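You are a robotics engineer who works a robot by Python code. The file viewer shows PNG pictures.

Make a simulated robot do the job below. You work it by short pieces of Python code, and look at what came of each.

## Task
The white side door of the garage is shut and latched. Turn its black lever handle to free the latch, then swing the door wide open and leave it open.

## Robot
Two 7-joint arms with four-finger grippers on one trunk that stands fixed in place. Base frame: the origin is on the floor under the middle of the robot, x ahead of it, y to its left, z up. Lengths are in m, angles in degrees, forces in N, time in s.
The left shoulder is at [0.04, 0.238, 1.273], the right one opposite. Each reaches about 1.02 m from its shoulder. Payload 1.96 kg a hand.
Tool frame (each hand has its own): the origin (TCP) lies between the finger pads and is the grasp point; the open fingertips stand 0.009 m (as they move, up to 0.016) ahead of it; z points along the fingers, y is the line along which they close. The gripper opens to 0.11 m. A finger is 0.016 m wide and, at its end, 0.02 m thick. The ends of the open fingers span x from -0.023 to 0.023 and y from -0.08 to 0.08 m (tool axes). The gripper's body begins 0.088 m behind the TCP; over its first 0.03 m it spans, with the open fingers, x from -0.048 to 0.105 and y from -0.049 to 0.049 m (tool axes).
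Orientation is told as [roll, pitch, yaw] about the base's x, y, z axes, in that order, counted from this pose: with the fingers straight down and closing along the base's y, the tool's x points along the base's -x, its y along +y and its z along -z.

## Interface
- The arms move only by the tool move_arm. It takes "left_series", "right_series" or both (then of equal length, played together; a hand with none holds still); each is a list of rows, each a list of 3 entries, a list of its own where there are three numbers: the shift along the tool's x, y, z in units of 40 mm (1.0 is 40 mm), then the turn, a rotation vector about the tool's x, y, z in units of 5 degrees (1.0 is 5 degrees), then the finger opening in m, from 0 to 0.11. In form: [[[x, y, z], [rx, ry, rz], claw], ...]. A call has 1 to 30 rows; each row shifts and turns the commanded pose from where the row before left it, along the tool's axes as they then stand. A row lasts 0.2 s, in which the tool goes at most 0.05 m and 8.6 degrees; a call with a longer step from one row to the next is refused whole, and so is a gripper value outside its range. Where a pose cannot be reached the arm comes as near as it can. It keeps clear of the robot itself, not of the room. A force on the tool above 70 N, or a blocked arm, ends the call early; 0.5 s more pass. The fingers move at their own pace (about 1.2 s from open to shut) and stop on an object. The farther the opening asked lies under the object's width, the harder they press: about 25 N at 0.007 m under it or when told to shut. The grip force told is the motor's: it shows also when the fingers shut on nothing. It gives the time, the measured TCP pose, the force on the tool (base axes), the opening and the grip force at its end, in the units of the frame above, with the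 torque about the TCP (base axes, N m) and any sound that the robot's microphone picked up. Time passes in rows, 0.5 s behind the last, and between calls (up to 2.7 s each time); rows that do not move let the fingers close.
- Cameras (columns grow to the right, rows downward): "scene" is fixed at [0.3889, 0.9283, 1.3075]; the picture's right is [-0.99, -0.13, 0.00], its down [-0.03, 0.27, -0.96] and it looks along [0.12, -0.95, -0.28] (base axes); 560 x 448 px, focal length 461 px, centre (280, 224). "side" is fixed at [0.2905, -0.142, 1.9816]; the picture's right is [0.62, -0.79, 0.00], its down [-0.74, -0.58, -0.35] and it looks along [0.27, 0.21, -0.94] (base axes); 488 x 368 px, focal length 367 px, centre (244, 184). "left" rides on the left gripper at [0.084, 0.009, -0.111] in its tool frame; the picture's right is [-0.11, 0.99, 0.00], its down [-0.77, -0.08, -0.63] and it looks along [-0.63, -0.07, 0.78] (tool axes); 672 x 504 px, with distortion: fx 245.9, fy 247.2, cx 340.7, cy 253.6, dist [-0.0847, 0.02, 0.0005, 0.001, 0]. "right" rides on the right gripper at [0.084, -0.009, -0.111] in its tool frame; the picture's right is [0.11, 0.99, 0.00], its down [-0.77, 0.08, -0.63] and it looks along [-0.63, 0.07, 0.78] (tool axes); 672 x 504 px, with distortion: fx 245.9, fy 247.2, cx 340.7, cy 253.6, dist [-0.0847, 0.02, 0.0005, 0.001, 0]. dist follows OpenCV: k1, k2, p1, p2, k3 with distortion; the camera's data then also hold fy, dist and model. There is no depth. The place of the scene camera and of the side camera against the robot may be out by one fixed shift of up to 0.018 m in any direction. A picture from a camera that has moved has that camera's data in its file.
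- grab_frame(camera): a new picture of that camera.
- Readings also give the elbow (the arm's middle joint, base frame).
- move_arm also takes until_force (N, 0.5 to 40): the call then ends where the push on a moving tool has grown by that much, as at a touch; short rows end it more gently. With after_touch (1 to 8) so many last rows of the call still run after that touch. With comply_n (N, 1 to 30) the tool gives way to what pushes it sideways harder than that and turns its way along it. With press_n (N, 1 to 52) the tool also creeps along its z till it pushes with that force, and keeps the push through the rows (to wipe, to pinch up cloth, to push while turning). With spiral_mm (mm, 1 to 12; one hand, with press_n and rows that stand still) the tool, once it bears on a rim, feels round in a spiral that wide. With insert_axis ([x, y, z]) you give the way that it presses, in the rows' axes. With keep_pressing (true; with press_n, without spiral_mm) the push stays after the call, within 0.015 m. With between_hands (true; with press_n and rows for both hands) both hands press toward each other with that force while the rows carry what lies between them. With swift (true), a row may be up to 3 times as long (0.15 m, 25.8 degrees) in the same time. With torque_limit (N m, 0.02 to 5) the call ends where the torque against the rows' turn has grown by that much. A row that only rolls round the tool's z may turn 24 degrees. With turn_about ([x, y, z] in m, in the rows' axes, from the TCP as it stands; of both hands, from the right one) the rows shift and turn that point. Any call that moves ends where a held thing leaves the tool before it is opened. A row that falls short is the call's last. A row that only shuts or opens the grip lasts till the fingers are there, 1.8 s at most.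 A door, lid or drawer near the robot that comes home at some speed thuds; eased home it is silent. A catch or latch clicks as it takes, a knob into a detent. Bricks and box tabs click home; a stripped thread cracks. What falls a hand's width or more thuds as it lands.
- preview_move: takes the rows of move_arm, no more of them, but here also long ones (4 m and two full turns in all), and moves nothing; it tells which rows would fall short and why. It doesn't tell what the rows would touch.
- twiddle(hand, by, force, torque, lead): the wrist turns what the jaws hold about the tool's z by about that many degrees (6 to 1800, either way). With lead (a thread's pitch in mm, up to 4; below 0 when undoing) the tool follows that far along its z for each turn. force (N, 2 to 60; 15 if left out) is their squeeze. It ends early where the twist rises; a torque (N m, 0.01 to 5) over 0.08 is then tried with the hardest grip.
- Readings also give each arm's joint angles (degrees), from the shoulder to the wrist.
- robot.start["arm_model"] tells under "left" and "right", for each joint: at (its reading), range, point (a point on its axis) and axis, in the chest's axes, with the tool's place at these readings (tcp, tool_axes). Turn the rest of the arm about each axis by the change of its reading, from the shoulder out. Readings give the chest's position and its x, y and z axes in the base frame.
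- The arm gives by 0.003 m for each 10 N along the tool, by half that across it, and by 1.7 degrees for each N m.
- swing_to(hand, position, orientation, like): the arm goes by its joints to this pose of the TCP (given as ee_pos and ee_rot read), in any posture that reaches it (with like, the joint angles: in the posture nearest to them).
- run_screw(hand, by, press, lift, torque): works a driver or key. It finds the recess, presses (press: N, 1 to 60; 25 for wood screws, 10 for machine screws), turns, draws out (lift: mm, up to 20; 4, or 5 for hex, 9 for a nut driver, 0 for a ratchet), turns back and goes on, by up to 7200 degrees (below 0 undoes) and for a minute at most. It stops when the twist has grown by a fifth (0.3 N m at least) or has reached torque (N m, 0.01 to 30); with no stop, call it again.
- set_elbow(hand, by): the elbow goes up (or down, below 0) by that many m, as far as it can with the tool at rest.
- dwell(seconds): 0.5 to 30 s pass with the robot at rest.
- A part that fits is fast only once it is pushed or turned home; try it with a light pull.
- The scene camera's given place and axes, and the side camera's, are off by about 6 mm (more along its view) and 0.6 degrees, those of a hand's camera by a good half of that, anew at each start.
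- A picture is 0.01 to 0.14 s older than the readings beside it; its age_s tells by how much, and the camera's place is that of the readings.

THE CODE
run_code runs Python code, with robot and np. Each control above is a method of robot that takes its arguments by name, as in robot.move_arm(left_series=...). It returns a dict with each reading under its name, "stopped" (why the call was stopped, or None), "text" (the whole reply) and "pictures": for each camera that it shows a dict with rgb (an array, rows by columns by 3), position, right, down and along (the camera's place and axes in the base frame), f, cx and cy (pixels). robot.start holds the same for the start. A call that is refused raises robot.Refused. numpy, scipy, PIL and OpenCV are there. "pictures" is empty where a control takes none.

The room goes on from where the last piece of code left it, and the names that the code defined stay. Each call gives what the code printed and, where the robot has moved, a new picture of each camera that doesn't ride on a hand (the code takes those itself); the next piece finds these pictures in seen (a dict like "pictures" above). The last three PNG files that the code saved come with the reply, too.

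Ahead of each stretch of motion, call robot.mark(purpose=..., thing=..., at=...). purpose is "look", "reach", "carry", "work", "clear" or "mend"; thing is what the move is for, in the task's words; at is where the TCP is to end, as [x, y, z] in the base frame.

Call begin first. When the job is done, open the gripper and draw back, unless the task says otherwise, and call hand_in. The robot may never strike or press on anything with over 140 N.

Request:
begin()

```text
The code runs in /workdir/runs/start0.
clock: 0.0
left_ee_pos: [0.4745, 0.2315, 1.1544]
left_ee_rot: [-0.1, 0.0, 1.6]
left_force: [0.3, 0.6, 0.0]
left_moment: [0.01, -0.03, -0.01]
left_finger_gap: 0.11
left_grasp_force: 0.0
left_joint angles: [105.8, 48.9, -92.3, 121.9, -113.3, 113.3, -142.4]
left_elbow: [0.3411, 0.5496, 1.3567]
right_ee_pos: [0.43, -0.1246, 1.1765]
right_ee_rot: [0.1, 0.1, 1.5]
right_force: [-0.7, -0.4, -0.4]
right_moment: [0.0, 0.05, -0.04]
right_finger_gap: 0.1098
right_grasp_force: 0.1
right_joint angles: [96.9, 34.1, -75.3, 125.7, -119.1, 126.6, -132.5]
right_elbow: [0.4186, -0.463, 1.3264]
chest position: [0.0, -0.0, 1.2729]
chest axes: [[1.0, 0.0, 0.0], [0.0, 1.0, 0.0], [0.0, 0.0, 1.0]]
at 0 s; pictures: scene, side
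```

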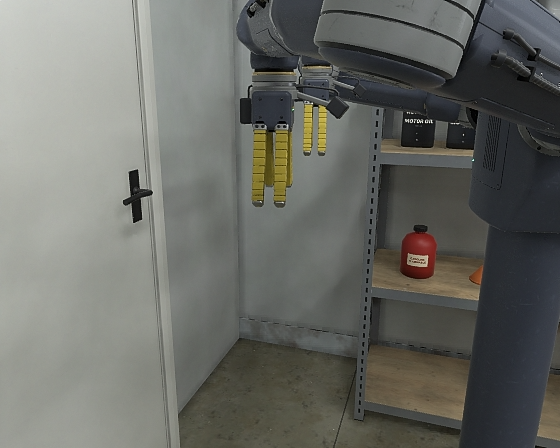

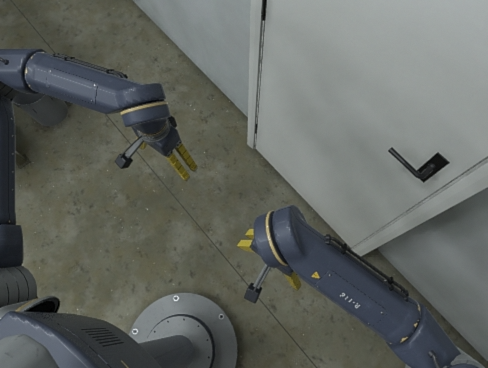

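```python
from PIL import Image
import cv2, json
st=robot.start
print(st.keys())
print(json.dumps(st['arm_model'],default=lambda o:o.tolist()))
pics={}
for c in ['scene','side','left','right']:
    r=robot.grab_frame(camera=c)
    p=r['pictures'][c]; pics[c]=p
    print(c,{k:v for k,v in p.items() if k!='rgb'})
def save(p,name,s=2,box=None):
    im=Image.fromarray(p['rgb'])
    if box: im=im.crop(box)
    im=im.resize((int(im.width*s),int(im.height*s)),Image.LANCZOS); im.save(name)
save(pics['scene'],'scene.png',2.5);save(pics['side'],'side.png',2.5)
Image.fromarray(np.hstack([pics['left']['rgb'],pics['right']['rgb']])).save('hands.png')
```

```text
dict_keys(['stopped', 'text', 'clock', 'left_ee_pos', 'left_ee_rot', 'left_force', 'left_moment', 'left_finger_gap', 'left_grasp_force', 'left_joint angles', 'left_elbow', 'right_ee_pos', 'right_ee_rot', 'right_force', 'right_moment', 'right_finger_gap', 'right_grasp_force', 'right_joint angles', 'right_elbow', 'chest position', 'chest axes', 'pictures', 'arm_model'])
{"left": {"at": [105.81, 48.93, -92.29, 121.92, -113.31, 113.3, -142.39], "range": [[-66.0, 170.0], [-23.0, 147.0], [-147.0, 147.0], [2.0, 144.0], [-164.0, 164.0], [-164.0, 164.0], [-172.0, 172.0]], "point": [[0.04, 0.1611, 0.0], [0.04, 0.2383, 0.0], [0.1239, 0.3384, 0.0238], [0.344, 0.5502, 0.0847], [0.4066, 0.4549, 0.0978], [0.4744, 0.2316, 0.1088], [0.4744, 0.2316, 0.0538]], "axis": [[0.0, -1.0, 0.0], [-0.2724, 0.0, 0.9622], [-0.6321, -0.754, -0.1789], [0.2432, 0.0263, -0.9696], [-0.2903, 0.9558, -0.0469], [0.5075, 0.702, 0.4997], [0.0001, 0.0006, 1.0]], "slides": [false, false, false, false, false, false, false], "tcp": [0.4744, 0.2315, -0.1191], "tool_axes": [[-0.9995, -0.0303, 0.0002], [-0.0303, 0.9995, -0.0006], [-0.0001, -0.0006, -1.0]]}, "right": {"at":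 [96.89, 34.09, -75.33, 125.7, -119.08, 126.65, -132.45], "range": [[-66.0, 170.0], [-23.0, 147.0], [-147.0, 147.0], [2.0, 144.0], [-164.0, 164.0], [-164.0, 164.0], [-172.0, 172.0]], "point": [[0.04, -0.1611, 0.0], [0.04, -0.2383, 0.0], [0.1492, -0.3127, 0.0132], [0.4206, -0.4599, 0.0544], [0.4451, -0.352, 0.0851], [0.4294, -0.1236, 0.1316], [0.4293, -0.1235, 0.0766]], "axis": [[0.0, -1.0, 0.0], [0.12, 0.0, -0.9928], [0.8222, -0.5605, 0.0994], [-0.257, -0.2097, 0.9434], [-0.0673, 0.9777, 0.199], [-0.6551, 0.5679, -0.4984], [-0.0014, 0.0015, -1.0]], "slides": [false, false, false, false, false, false, false], "tcp": [0.4291, -0.1233, -0.0963], "tool_axes": [[-0.9996, -0.0268, 0.0014], [-0.0268, 0.9996, 0.0015], [-0.0014, 0.0015, -1.0]]}}
scene {'position': array([0.3889, 0.9283, 1.3075]), 'right': array([-0.992 , -0.1266,  0.    ]), 'down': array([-0.0349,  0.2738, -0.9612]), 'along': array([ 0.1217, -0.9534, -0.276 ]), 'f': 461.0, 'cx': 280.0, 'cy': 224.0, 'age_s': 0.03}
side {'position': array([ 0.2905, -0.142 ,  1.9816]), 'right': array([ 0.6163, -0.7875,  0.    ]), 'down': array([-0.7384, -0.5779, -0.3474]), 'along': array([ 0.2736,  0.2141, -0.9377]), 'f': 366.7, 'cx': 244.0, 'cy': 184.0, 'age_s': 0.026}
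left {'position': array([0.3895, 0.2389, 1.2641]), 'right': array([7.77e-02, 9.97e-01, 2.00e-04]), 'down': array([ 0.7743, -0.0604,  0.6301]), 'along': array([ 0.6281, -0.0488, -0.7766]), 'f': 245.9, 'cx': 340.7, 'cy': 253.6, 'fy': 247.2, 'dist': array([-0.0847,  0.02  ,  0.0005,  0.001 ,  0.    ]), 'model': 'radial', 'age_s': 0.038}
right {'position': array([ 0.3456, -0.1348,  1.2888]), 'right': array([-0.1324,  0.9912,  0.0022]), 'down': array([0.7706, 0.1015, 0.6292]), 'along': array([ 0.6234,  0.085 , -0.7773]), 'f': 245.9, 'cx': 340.7, 'cy': 253.6, 'fy': 247.2, 'dist': array([-0.0847,  0.02  ,  0.0005,  0.001 ,  0.    ]), 'model': 'radial', 'age_s': 0.03}
at 0 s; pictures: scene.png, side.png, hands.png
```

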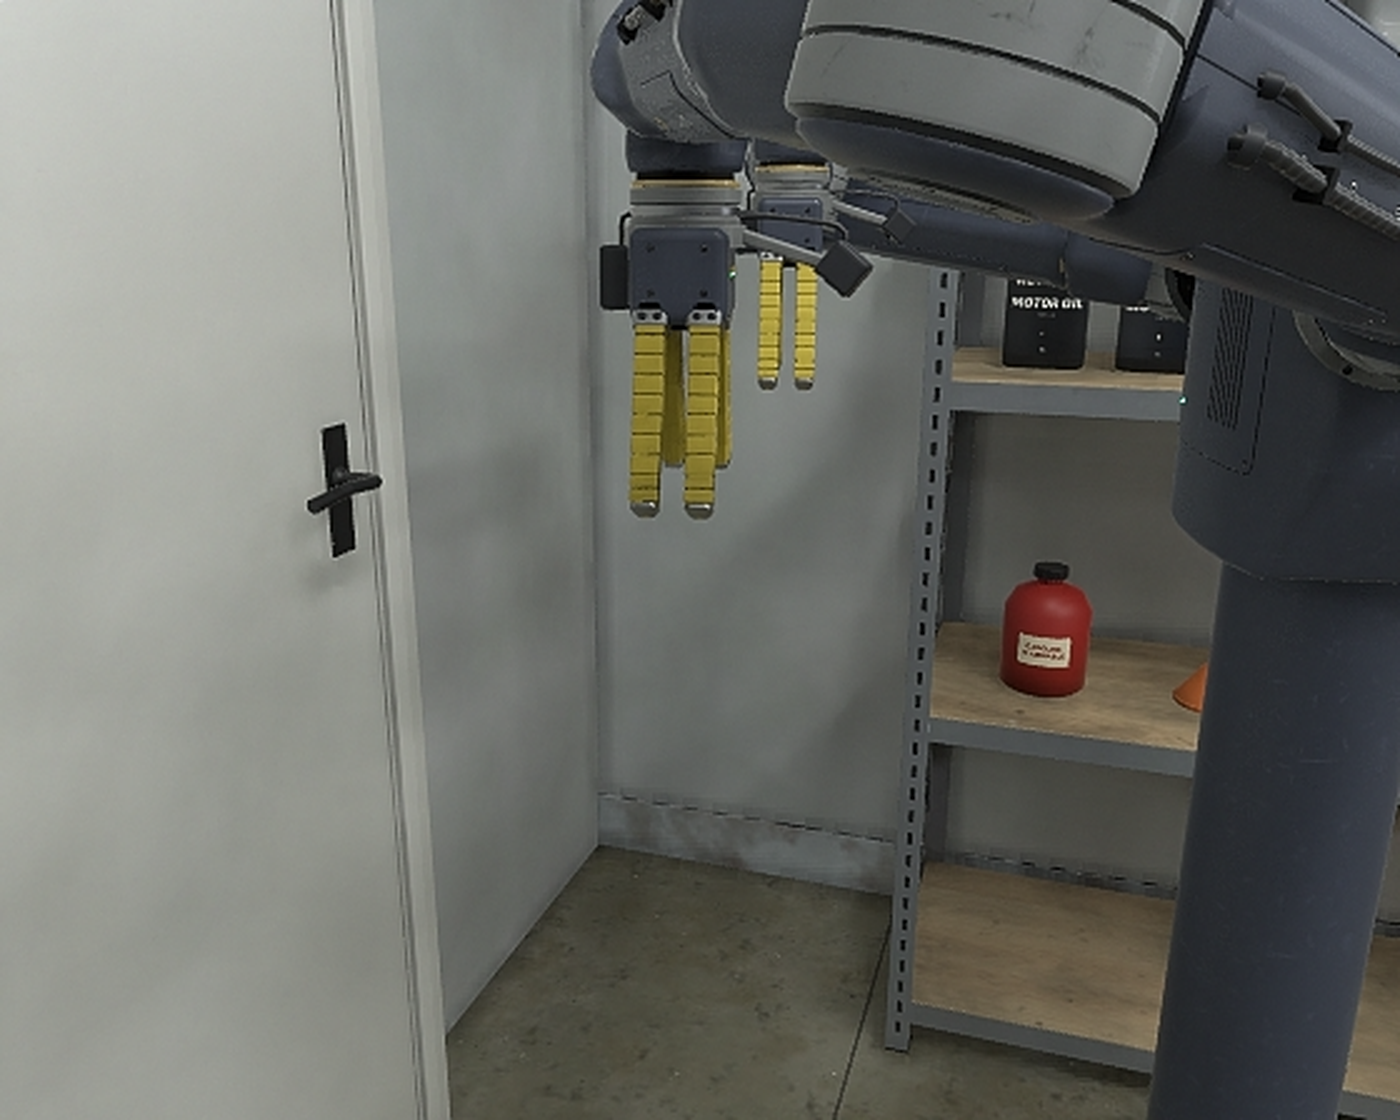

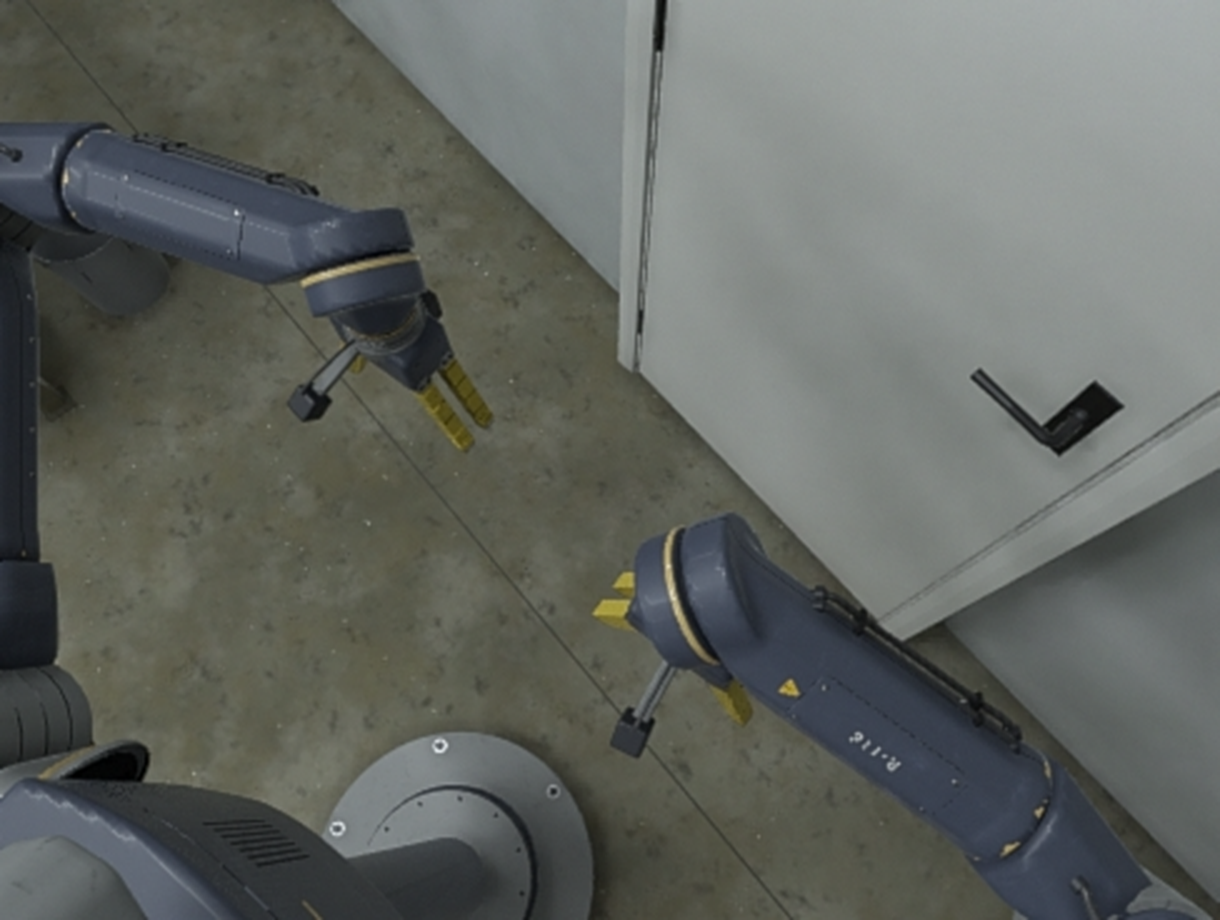

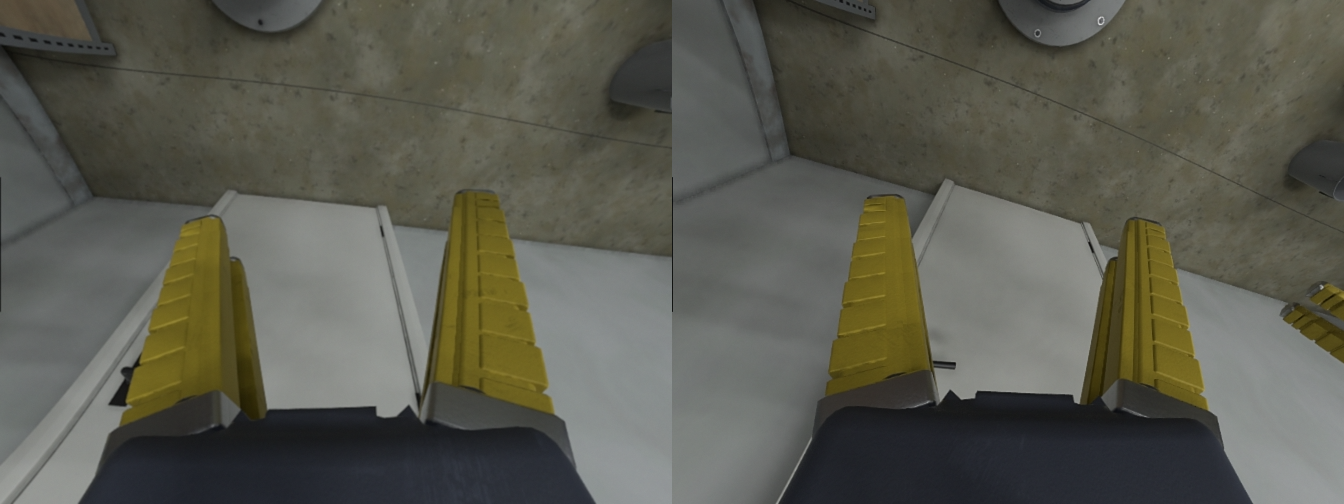

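```python
save(pics['scene'],'a.png',12,(110,160,170,230))
save(pics['side'],'b.png',12,(380,135,460,195))
save(pics['side'],'c.png',6,(220,0,300,170))
```

```text
at 0 s; pictures: a.png, b.png, c.png
```

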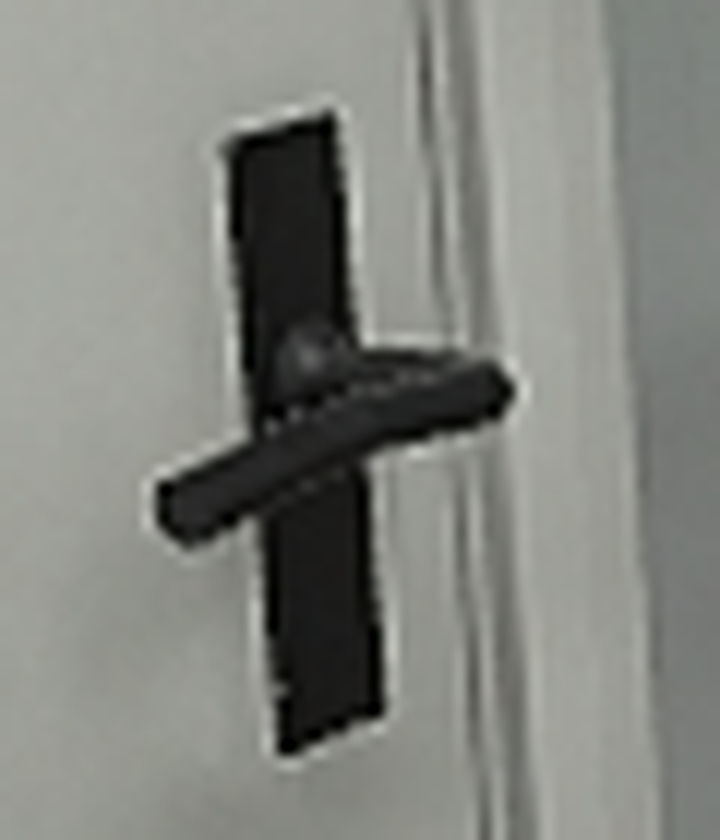

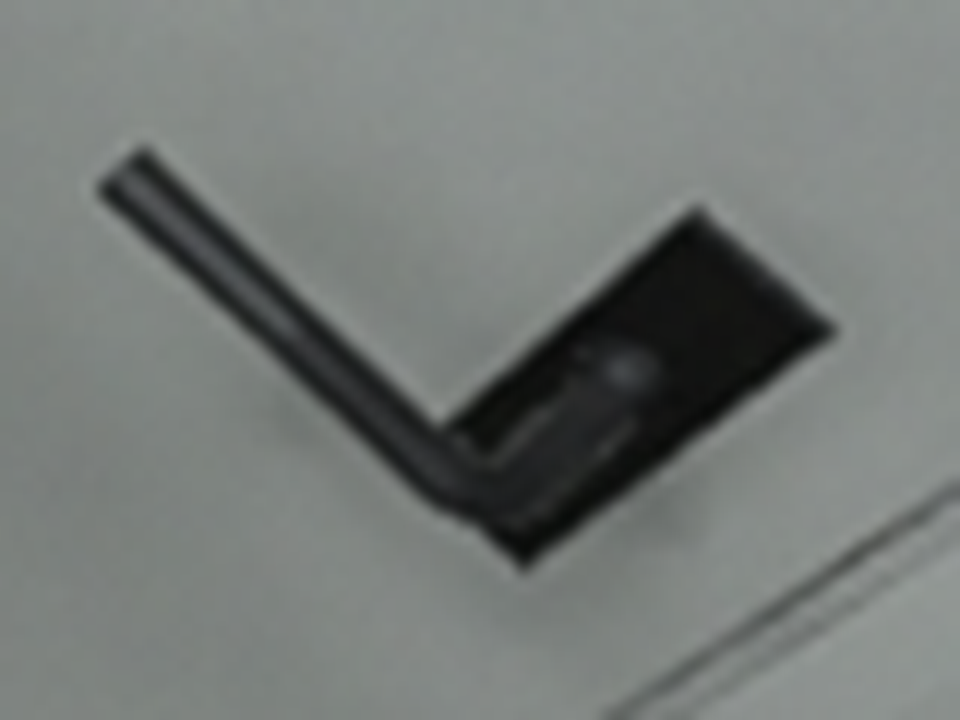

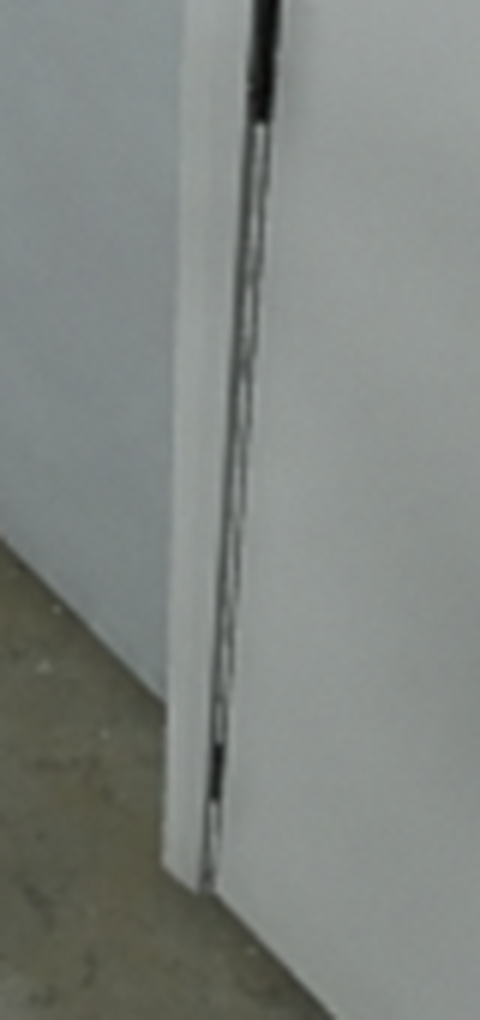

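```python
np.set_printoptions(precision=4,suppress=True)
def ray(p,u,v):
    if 'dist' in p:
        K=np.array([[p['f'],0,p['cx']],[0,p['fy'],p['cy']],[0,0,1]])
        x,y=cv2.undistortPointsIter(np.array([[[u,v]]],float),K,np.array(p['dist']),None,None,(3,100,1e-9))[0,0]
    else: x,y=(u-p['cx'])/p['f'],(v-p['cy'])/p['f']
    d=p['along']+x*p['right']+y*p['down']
    return np.array(p['position']),d/np.linalg.norm(d)
def tri(*rs):
    A=np.zeros((3,3));b=np.zeros(3)
    for o,d in rs:
        M=np.eye(3)-np.outer(d,d);A+=M;b+=M@o
    X=np.linalg.solve(A,b)
    return X,[round(float(np.linalg.norm(np.cross(X-o,d))),4) for o,d in rs]
def proj(p,X):
    d=np.array(X)-p['position'];x,y,z=d@p['right'],d@p['down'],d@p['along']
    x/=z;y/=z
    if 'dist' in p:
        k1,k2,p1,p2,k3=p['dist'];r2=x*x+y*y;k=1+k1*r2+k2*r2*r2
        x,y=x*k+2*p1*x*y+p2*(r2+2*x*x),y*k+p1*(r2+2*y*y)+2*p2*x*y
    return np.array([p['cx']+p['f']*x,p['cy']+p.get('fy',p['f'])*y])
def onz(r,z):
    o,d=r;return o+d*(z-o[2])/d[2]
S=lambda u,v:ray(pics['scene'],110+u/12,160+v/12)
T=lambda u,v:ray(pics['side'],380+u/12,135+v/12)
for n,a,b in [('tip',(185,515),(120,168)),('plTL',(225,140),(698,203)),('plTR',(335,112),(838,328)),('plBR',(385,715),(525,572)),('elbow',(485,388),(490,495)),('root',(310,368),(610,390))]:
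    print(n,*tri(S(*a),T(*b)))
H=lambda u,v:ray(pics['side'],220+u/6,v/6)
print('floor',onz(H(215,890),0),onz(H(200,893),0),onz(H(165,865),0),onz(H(335,1018),0),onz(H(0,537),0),onz(H(165,705),0))
print('floor r',onz(ray(pics['side'],903/2.5,641/2.5),0),onz(ray(pics['side'],945/2.5,625/2.5),0),onz(ray(pics['side'],1220/2.5,890/2.5),0))
for z in [0.2,0.25,0.3,0.35]: print(z,onz(H(216,800),z),onz(H(219,745),z))
for z in [0.9,0.95,1,1.05]: print(z,onz(H(261,122),z))
save(pics['left'],'a.png',4,(200,170,460,430))
save(pics['right'],'b.png',4,(220,160,480,420))
```

```text
tip [ 0.9285 -0.1862  1.0224] [0.0113, 0.0113]
plTL [ 0.9606 -0.29    1.0861] [0.012, 0.012]
plTR [ 0.9512 -0.3291  1.0868] [0.0116, 0.0116]
plBR [ 0.9504 -0.3294  0.9369] [0.0128, 0.0128]
elbow [ 0.9051 -0.2973  1.0277] [0.0117, 0.0117]
root [ 0.9495 -0.306   1.028 ] [0.0146, 0.0146]
floor [1.0913 0.3949 0.    ] [1.0795 0.4046 0.    ] [1.0825 0.4511 0.    ] [1.0538 0.2189 0.    ] [1.2801 0.8266 0.    ] [1.227  0.5634 0.    ]
floor r [ 0.9301 -0.4407 -0.    ] [ 1.0154 -0.494   0.    ] [ 0.8978 -1.188  -0.    ]
0.2 [1.0831 0.395  0.2   ] [1.1299 0.4274 0.2   ]
0.25 [1.0608 0.3799 0.25  ] [1.1063 0.4114 0.25  ]
0.3 [1.0386 0.3649 0.3   ] [1.0828 0.3954 0.3   ]
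0.35 [1.0163 0.3498 0.35  ] [1.0592 0.3794 0.35  ]
0.9 [1.1694 0.4525 0.9   ]
0.95 [1.1287 0.425  0.95  ]
1 [1.0881 0.3975 1.    ]
1.05 [1.0475 0.37   1.05  ]
at 0 s; pictures: a.png, b.png
```

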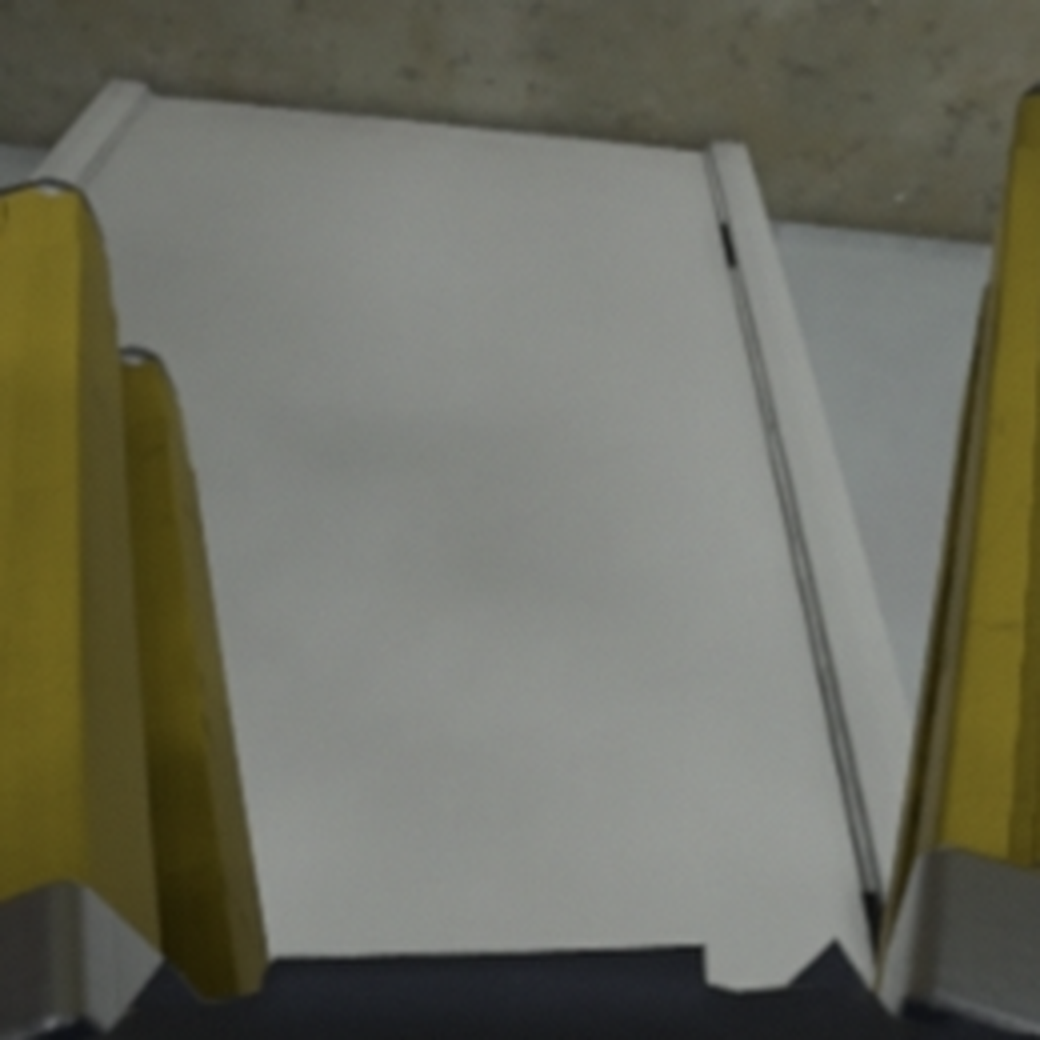

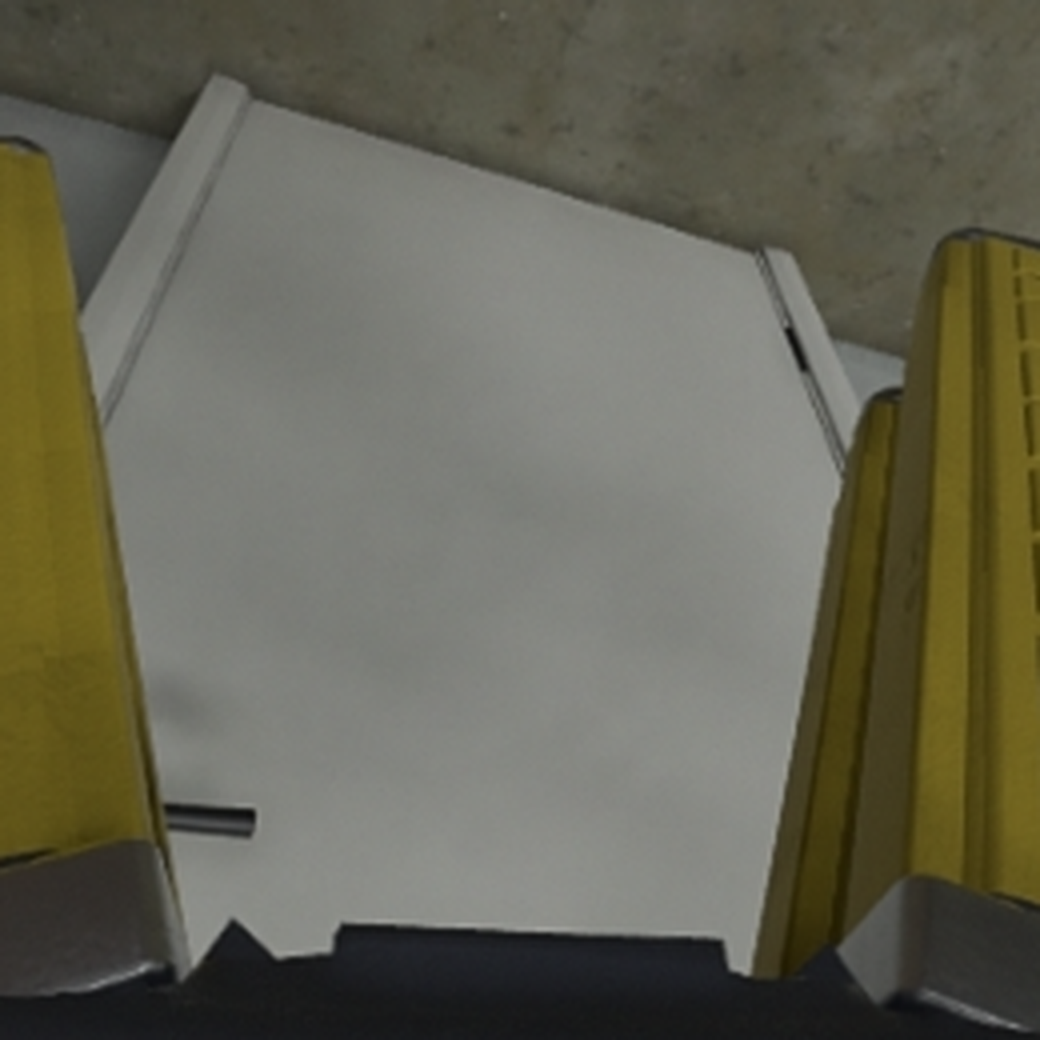

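```python
L=lambda u,v:ray(pics['left'],200+u/4,170+v/4)
R=lambda u,v:ray(pics['right'],220+u/4,160+v/4)
print('tip',tri(S(185,515),T(120,168),R(255,822)),tri(T(120,168),R(255,822)),tri(S(185,515),R(255,822)))
print('hinge low bottom',tri(H(216,800),L(724,225),R(788,327)))
print('hinge low top',tri(H(219,745),L(733,266),R(806,370)))
print('hinge mid bottom',tri(H(261,122),L(871,893)))
for n,f,pts in [('L',L,[(113,81),(143,83),(153,93),(703,152),(712,143),(744,146),(775,222),(990,245),(0,145)]),('R',R,[(217,74),(245,85),(252,97),(755,253),(763,247),(790,254),(833,340),(0,93),(170,140)])]:
    print(n,[onz(f(*q),0)[:2] for q in pts])
print(onz(ray(pics['left'],615,100),0),onz(ray(pics['right'],1293-672,160),0),onz(ray(pics['side'],130/2.5,315/2.5),0),onz(ray(pics['side'],60/2.5,415/2.5),0))
save(pics['left'],'a.png',2)
save(pics['right'],'b.png',2)
```

```text
tip (array([ 0.9297, -0.1905,  1.0158]), [0.0154, 0.0083, 0.0082]) (array([ 0.9227, -0.1915,  1.0111]), [0.002, 0.002]) (array([ 0.9387, -0.1948,  1.0154]), [0.011, 0.011])
hinge low bottom (array([1.0826, 0.3924, 0.2018]), [0.0021, 0.0029, 0.0029])
hinge low top (array([1.0834, 0.3933, 0.2948]), [0.0038, 0.0028, 0.0026])
hinge mid bottom (array([1.0792, 0.3896, 1.01  ]), [0.0021, 0.0021])
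L [array([ 0.9104, -0.4324]), array([ 0.9175, -0.3905]), array([ 0.9336, -0.3812]), array([1.091 , 0.3876]), array([1.0774, 0.4004]), array([1.0855, 0.4466]), array([1.2185, 0.4983]), array([1.2851, 0.8394]), array([ 0.991 , -0.6391])]
R [array([ 0.9052, -0.4243]), array([ 0.9166, -0.386 ]), array([ 0.9331, -0.3765]), array([1.0864, 0.391 ]), array([1.0742, 0.4001]), array([1.0806, 0.4459]), array([1.231 , 0.5716]), array([ 0.9675, -0.7313]), array([ 1.0123, -0.4944])]
[0.5938 1.506  0.    ] [0.5191 1.4524 0.    ] [0.4425 1.4694 0.    ] [0.1616 1.3968 0.    ]
at 0 s; pictures: a.png, b.png
```

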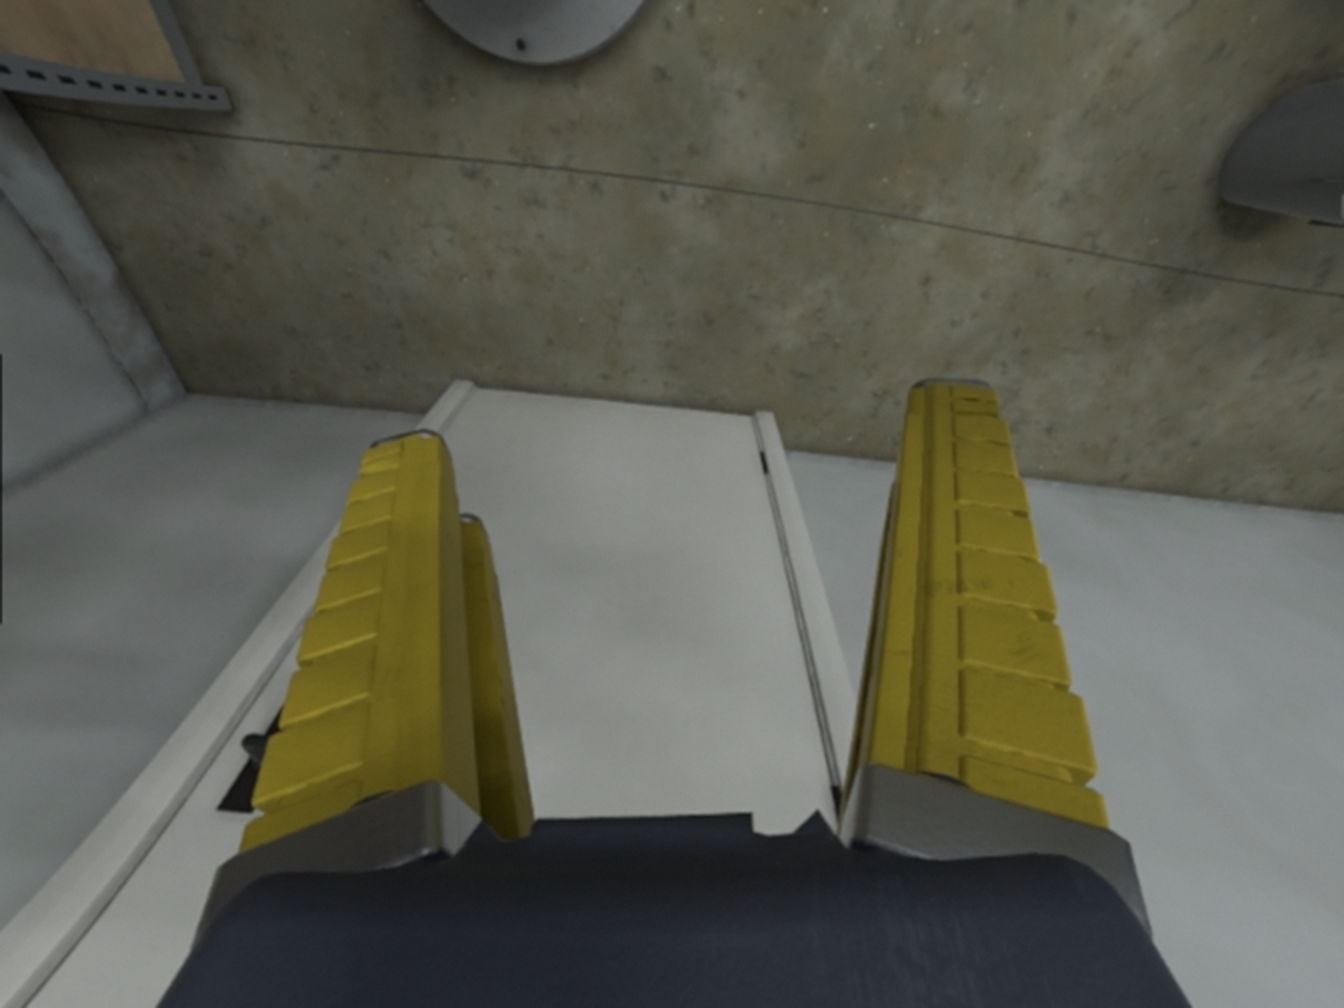

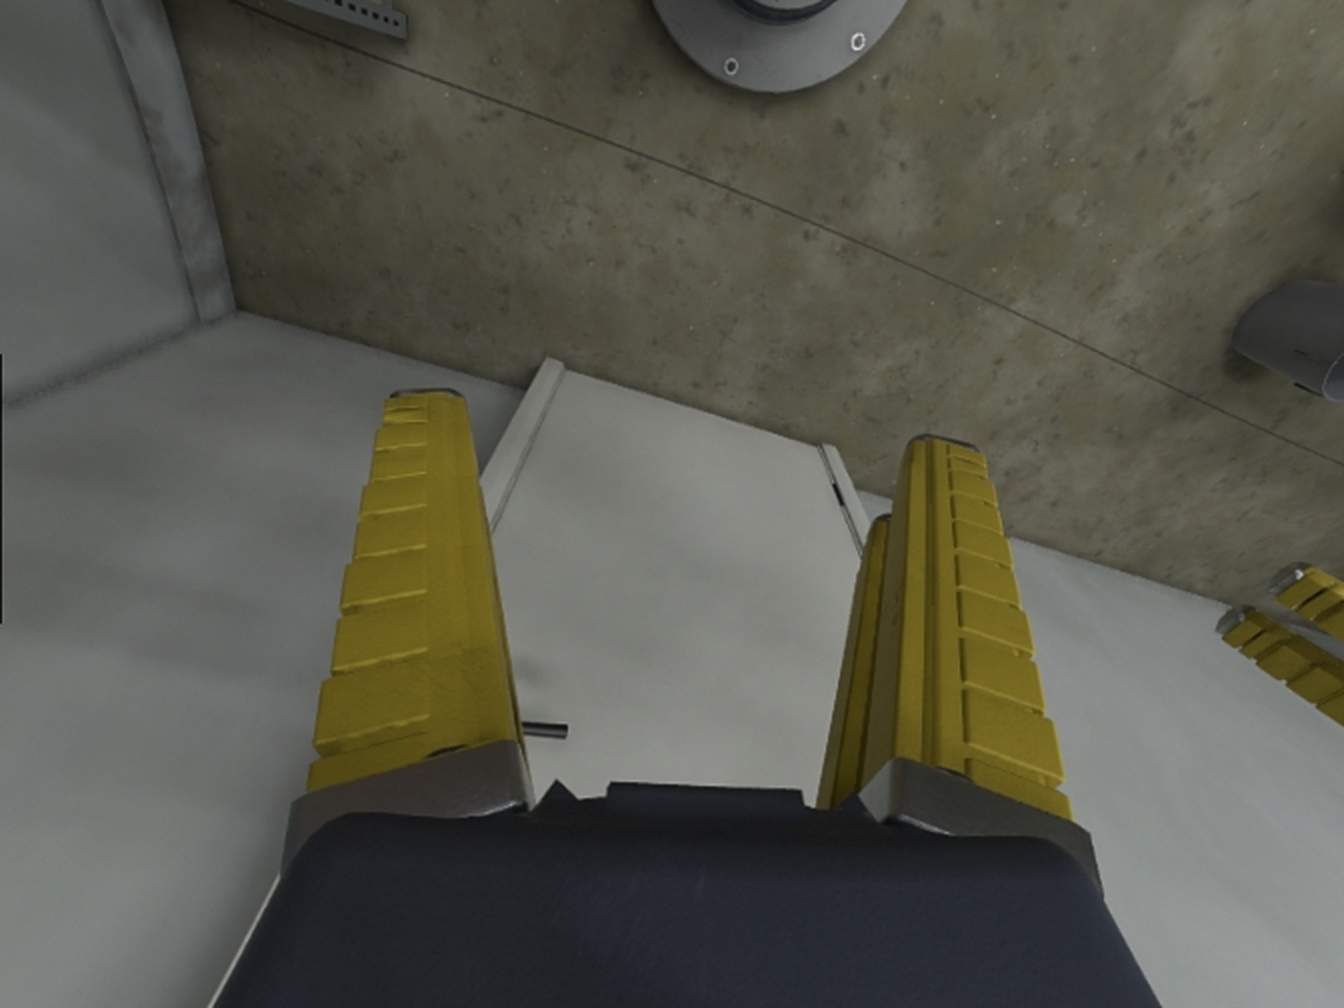

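```python
from scipy.spatial.transform import Rotation as Ro, Slerp
R0=np.diag([-1.,1,-1])
def rpy2R(r): return Ro.from_euler('xyz',r,degrees=True).as_matrix()@R0
def R2rpy(Rm): return Ro.from_matrix(Rm@R0).as_euler('xyz',degrees=True)
def pose(r,h): return np.array(r[h+'_ee_pos'],float),rpy2R(r[h+'_ee_rot'])
def rot(ax,deg): ax=np.array(ax,float);return Ro.from_rotvec(ax/np.linalg.norm(ax)*np.radians(deg)).as_matrix()
def rows(p0,Rm0,path):
    out=[];p,Rm=p0,Rm0
    for q,Q,g in path:
        out.append([(Rm.T@(q-p)/0.04).tolist(),(np.degrees(Ro.from_matrix(Rm.T@Q).as_rotvec())/5).tolist(),float(g)]);p,Rm=q,Q
    return out
def ease(n,ramp=3):
    w=np.array([min(1,(i+1)/(ramp+1),(n-i)/(ramp+1)) for i in range(n)]);return np.cumsum(w)/w.sum()
def line(p0,Q0,p1,Q1,g0,g1,n,ramp=3):
    sl=Slerp([0,1],Ro.from_matrix([Q0,Q1]))
    return [(p0+(p1-p0)*s,sl(min(s,1)).as_matrix(),g0+(g1-g0)*min(s,1)) for s in ease(n,ramp)]
AM=st['arm_model'];CH=np.array(st['chest position'])
def fk(h,q):
    m=AM[h];Rm=np.eye(3);t=np.zeros(3);pts=[]
    for i in range(7):
        P=np.array(m['point'][i]);pts.append(Rm@P+t+CH)
        Ri=rot(m['axis'][i],q[i]-m['at'][i]);t=t+Rm@(P-Ri@P);Rm=Rm@Ri
    return Rm@np.array(m['tcp'])+t+CH,Rm@np.array(m['tool_axes']).T,np.array(pts)
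HG=np.array([1.081,0.392,0]);yaw0=-11.5
n0=rot([0,0,1],yaw0)@[1,0,0];l0=rot([0,0,1],yaw0)@[0,1,0];UP=np.array([0,0,1.])
tip=np.array([0.923,-0.191,1.012])
G=tip-l0*0.04
pR,QR=pose(st,'right');pL,QL=pose(st,'left')
for sgn in (1,-1):
    Q=np.column_stack([sgn*l0,sgn*UP,n0])
    piv=tip-l0*0.115
    path=[(G-n0*0.12,Q,0.07),(G,Q,0.07)]
    Rl=rot(n0,-45);p2=piv+Rl@(G-piv);Q2=Rl@Q
    path.append((p2,Q2,0.01))
    Rd=rot(UP,-6);path.append((HG+Rd@(p2-HG),Rd@Q2,0.01))
    for a in (12,20,30,35,40):
        Rd=rot(UP,-a);path.append((HG+Rd@(G-HG),Rd@Q,0.01))
    r=robot.preview_move(right_series=rows(pR,QR,path));print(sgn,r)
r=robot.preview_move(left_series=rows(pL,QL,[(np.array([0.12,0.62,1.1]),rot(UP,70)@QL,0.11)]));print(r)
```

```text
1 {'stopped': None, 'text': 'right hand would fall short: row 1, 2, 3, 4, 5, 6, 7, 8, 9 (row 1: joint 5 at its end (1 is at the shoulder); short by 0.199 m and 62.0 degrees; no clear posture reaches the last pose from here; it does with the tool turned by [-23.0, -19.0, 0.0] degrees about the base axes)', 'right hand would fall short': 'row 1, 2, 3, 4, 5, 6, 7, 8, 9 (row 1: joint 5 at its end (1 is at the shoulder); short by 0.199 m and 62.0 degrees; no clear posture reaches the last pose from here; it does with the tool turned by [-23.0, -19.0, 0.0] degrees about the base axes)', 'pictures': {}}
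-1 {'stopped': None, 'text': 'right hand would fall short: row 1, 2, 3, 4, 5, 6, 7, 8, 9 (row 1: joint 3, 5 at its end (1 is at the shoulder); short by 0.127 m and 35.0 degrees; no clear posture reaches the last pose from here; it does with the tool turned by [-12.0, -9.0, 0.0] degrees about the base axes)', 'right hand would fall short': 'row 1, 2, 3, 4, 5, 6, 7, 8, 9 (row 1: joint 3, 5 at its end (1 is at the shoulder); short by 0.127 m and 35.0 degrees; no clear posture reaches the last pose from here; it does with the tool turned by [-12.0, -9.0, 0.0] degrees about the base axes)', 'pictures': {}}
{'stopped': None, 'text': 'every row is in reach', 'every row is in reach': '', 'pictures': {}}
at 0 s; pictures: scene, side
```

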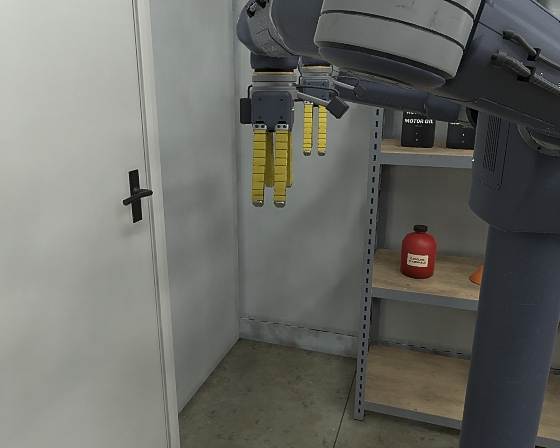

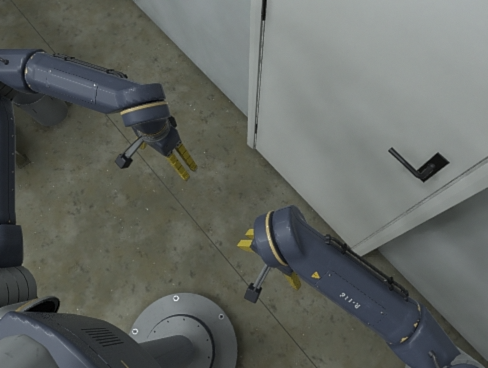

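```python
from scipy.optimize import least_squares
import math
def _rod(a,t):
    x,y,z=a;c,s=math.cos(t),math.sin(t);C=1-c
    return np.array([[c+x*x*C,x*y*C-z*s,x*z*C+y*s],[y*x*C+z*s,c+y*y*C,y*z*C-x*s],[z*x*C-y*s,z*y*C+x*s,c+z*z*C]])
MM={h:dict(P=np.array(AM[h]['point']),A=np.array(AM[h]['axis'])/np.linalg.norm(AM[h]['axis'],axis=1)[:,None],at=np.array(AM[h]['at']),rg=np.array(AM[h]['range']),tcp=np.array(AM[h]['tcp']),ta=np.array(AM[h]['tool_axes']).T) for h in AM}
def fk(h,q,jac=False):
    m=MM[h];Rm=np.eye(3);t=np.zeros(3);pts=[];ax=[]
    for i in range(7):
        P=m['P'][i];pts.append(Rm@P+t+CH);ax.append(Rm@m['A'][i])
        Ri=_rod(m['A'][i],math.radians(q[i]-m['at'][i]));t=t+Rm@(P-Ri@P);Rm=Rm@Ri
    p=Rm@m['tcp']+t+CH;pts=np.array(pts);ax=np.array(ax)
    if jac: return p,Rm@m['ta'],pts,np.vstack([np.cross(ax,p-pts).T,ax.T])
    return p,Rm@m['ta'],pts
def ik(h,p,Q,q0,it=60,clip=False):
    q=np.array(q0,float)
    for k in range(it):
        a,A,pts,J=fk(h,q,True)
        e=np.r_[p-a,0.3*Ro.from_matrix(Q@A.T).as_rotvec()];J=J.copy();J[3:]*=0.3
        if np.linalg.norm(e)<2e-4:break
        dq=np.degrees(J.T@np.linalg.solve(J@J.T+1e-4*np.eye(6),e));m=np.abs(dq).max()
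        q+=dq*min(1,15/m)
        if clip:q=np.clip(q,MM[h]['rg'][:,0],MM[h]['rg'][:,1])
    return q,np.linalg.norm(e),pts
rng=np.random.default_rng(0)
def allsol(h,p,Q,N=80):
    out=[];rg=MM[h]['rg']
    for k in range(N):
        q,e,pts=ik(h,p,Q,rng.uniform(rg[:,0],rg[:,1]),clip=True)
        if e<1e-3:out.append((q,pts[3]))
    out.sort(key=lambda s:(s[0][5]>0,s[0][2]))
    return out
np.set_printoptions(precision=3,suppress=True,linewidth=160)
Q=np.column_stack([l0,UP,n0])
for a in (0,15,30):
    Rd=rot(UP,-a);print('door',a)
    last=None
    for q,el in allsol('right',HG+Rd@(G-HG),Rd@Q,150):
        if last is None or np.abs(q-last).max()>15: print(np.round(q),el);last=q
```

```text
door 0
[  91.   11. -147.   64.   22.  -74. -103.] [ 0.478 -0.307  1.254]
[  84.   18. -126.   64.   10.  -73. -118.] [ 0.464 -0.353  1.209]
[  76.   22. -107.   64.    1.  -70. -130.] [ 0.447 -0.376  1.163]
[  69.   23.  -92.   64.   -7.  -66. -141.] [ 0.431 -0.383  1.122]
[  61.   22.  -74.   64.  -16.  -60. -153.] [ 0.413 -0.378  1.076]
[  51.   18.  -51.   64.  -28.  -51. -171.] [ 0.387 -0.347  1.019]
[ 44.  10. -30.  64. -37. -40. 172.] [ 0.367 -0.298  0.979]
[ 40.  -6.   3.  64. -42. -21. 134.] [ 0.351 -0.19   0.96 ]
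[ 42. -15.  21.  64. -24. -13.  95.] [ 0.352 -0.132  0.976]
[ 45. -20.  31.  64.   1. -11.  60.] [ 0.357 -0.105  0.992]
[ 46. -22.  35.  64.  14. -11.  43.] [ 0.359 -0.093  1.001]
[ 91. -21. 145.  64.  51. -57. -60.] [ 0.459 -0.095  1.251]
[  87.   16. -135.   64.  154.   74.   27.] [ 0.471 -0.336  1.23 ]
[  79.   21. -113.   64.  144.   71.   14.] [ 0.452 -0.371  1.176]
[ 71.  23. -97.  64. 138.  67.   6.] [ 0.437 -0.382  1.136]
[ 60.  22. -73.  64. 131.  60.  -6.] [ 0.411 -0.377  1.073]
[ 53.  19. -56.  64. 127.  53. -14.] [ 0.393 -0.357  1.032]
[ 45.  11. -33.  64. 123.  42. -27.] [ 0.37  -0.308  0.985]
[ 42. -14.  17.  64. 142.  14. -81.] [ 0.351 -0.144  0.971]
[ 43. -17.  23.  64. 156.  12. -99.] [ 0.353 -0.125  0.98 ]
[  47.  -23.   38.   64. -164.   12. -153.] [ 0.361 -0.086  1.007]
[  91.  -21.  147.   64. -161.   58.   88.] [ 0.461 -0.099  1.254]
door 15
[  96.    4. -147.   91.   64. -121.  -81.] [ 0.483 -0.249  1.294]
[  89.   13. -131.   91.   54. -128.  -92.] [ 0.477 -0.31   1.241]
[  72.   21. -104.   91.   30. -126. -116.] [ 0.442 -0.366  1.134]
[  61.   22.  -87.   91.   14. -119. -133.] [ 0.411 -0.372  1.07 ]
[  41.   15.  -55.   91.  -16.  -98. -163.] [ 0.341 -0.329  0.96 ]
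[ 28.   1. -29.  91. -40. -73. 172.] [ 0.276 -0.231  0.897]
[ 23. -20.  -2.  91. -61. -43. 148.] [ 0.23  -0.087  0.901]
[  96.    4. -147.   91.  161.  121.   15.] [ 0.483 -0.249  1.294]
[  79.   19. -115.   91.  128.  128.  -18.] [ 0.458 -0.352  1.177]
[ 69.  21. -99.  91. 119. 124. -27.] [ 0.435 -0.37   1.118]
[ 40.  14. -53.  91. 104.  96. -43.] [ 0.335 -0.323  0.952]
[ 32.   7. -38.  91. 101.  82. -47.] [ 0.297 -0.27   0.913]
[ 25.  -6. -19.  91.  98.  62. -51.] [ 0.254 -0.179  0.889]
door 30
[  98.  -17. -147.   94.  120. -151.  -47.] [ 0.459 -0.095  1.305]
[  44.    4.  -72.   94.   22. -164. -119.] [ 0.358 -0.24   0.963]
[  41.    3.  -68.   94.    7. -152. -133.] [ 0.34  -0.232  0.946]
[  34.   -0.  -58.   94.  -16. -134. -152.] [ 0.302 -0.207  0.916]
[  25.   -7.  -46.   94.  -39. -113. -169.] [ 0.248 -0.159  0.889]
[ 44.   4. -72.  94.  54. 164. -88.] [ 0.358 -0.24   0.963]
[ 39.   2. -66.  94.  61. 148. -78.] [ 0.332 -0.227  0.939]
[ 32.  -2. -56.  94.  65. 129. -69.] [ 0.29  -0.198  0.909]
[ 25.  -7. -45.  94.  66. 112. -63.] [ 0.246 -0.157  0.888]
[ 19. -15. -35.  94.  65.  96. -57.] [ 0.203 -0.108  0.881]
[ 14. -23. -25.  94.  63.  81. -51.] [ 0.164 -0.052  0.89 ]
at 0 s; pictures: none, as the robot has not moved
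```

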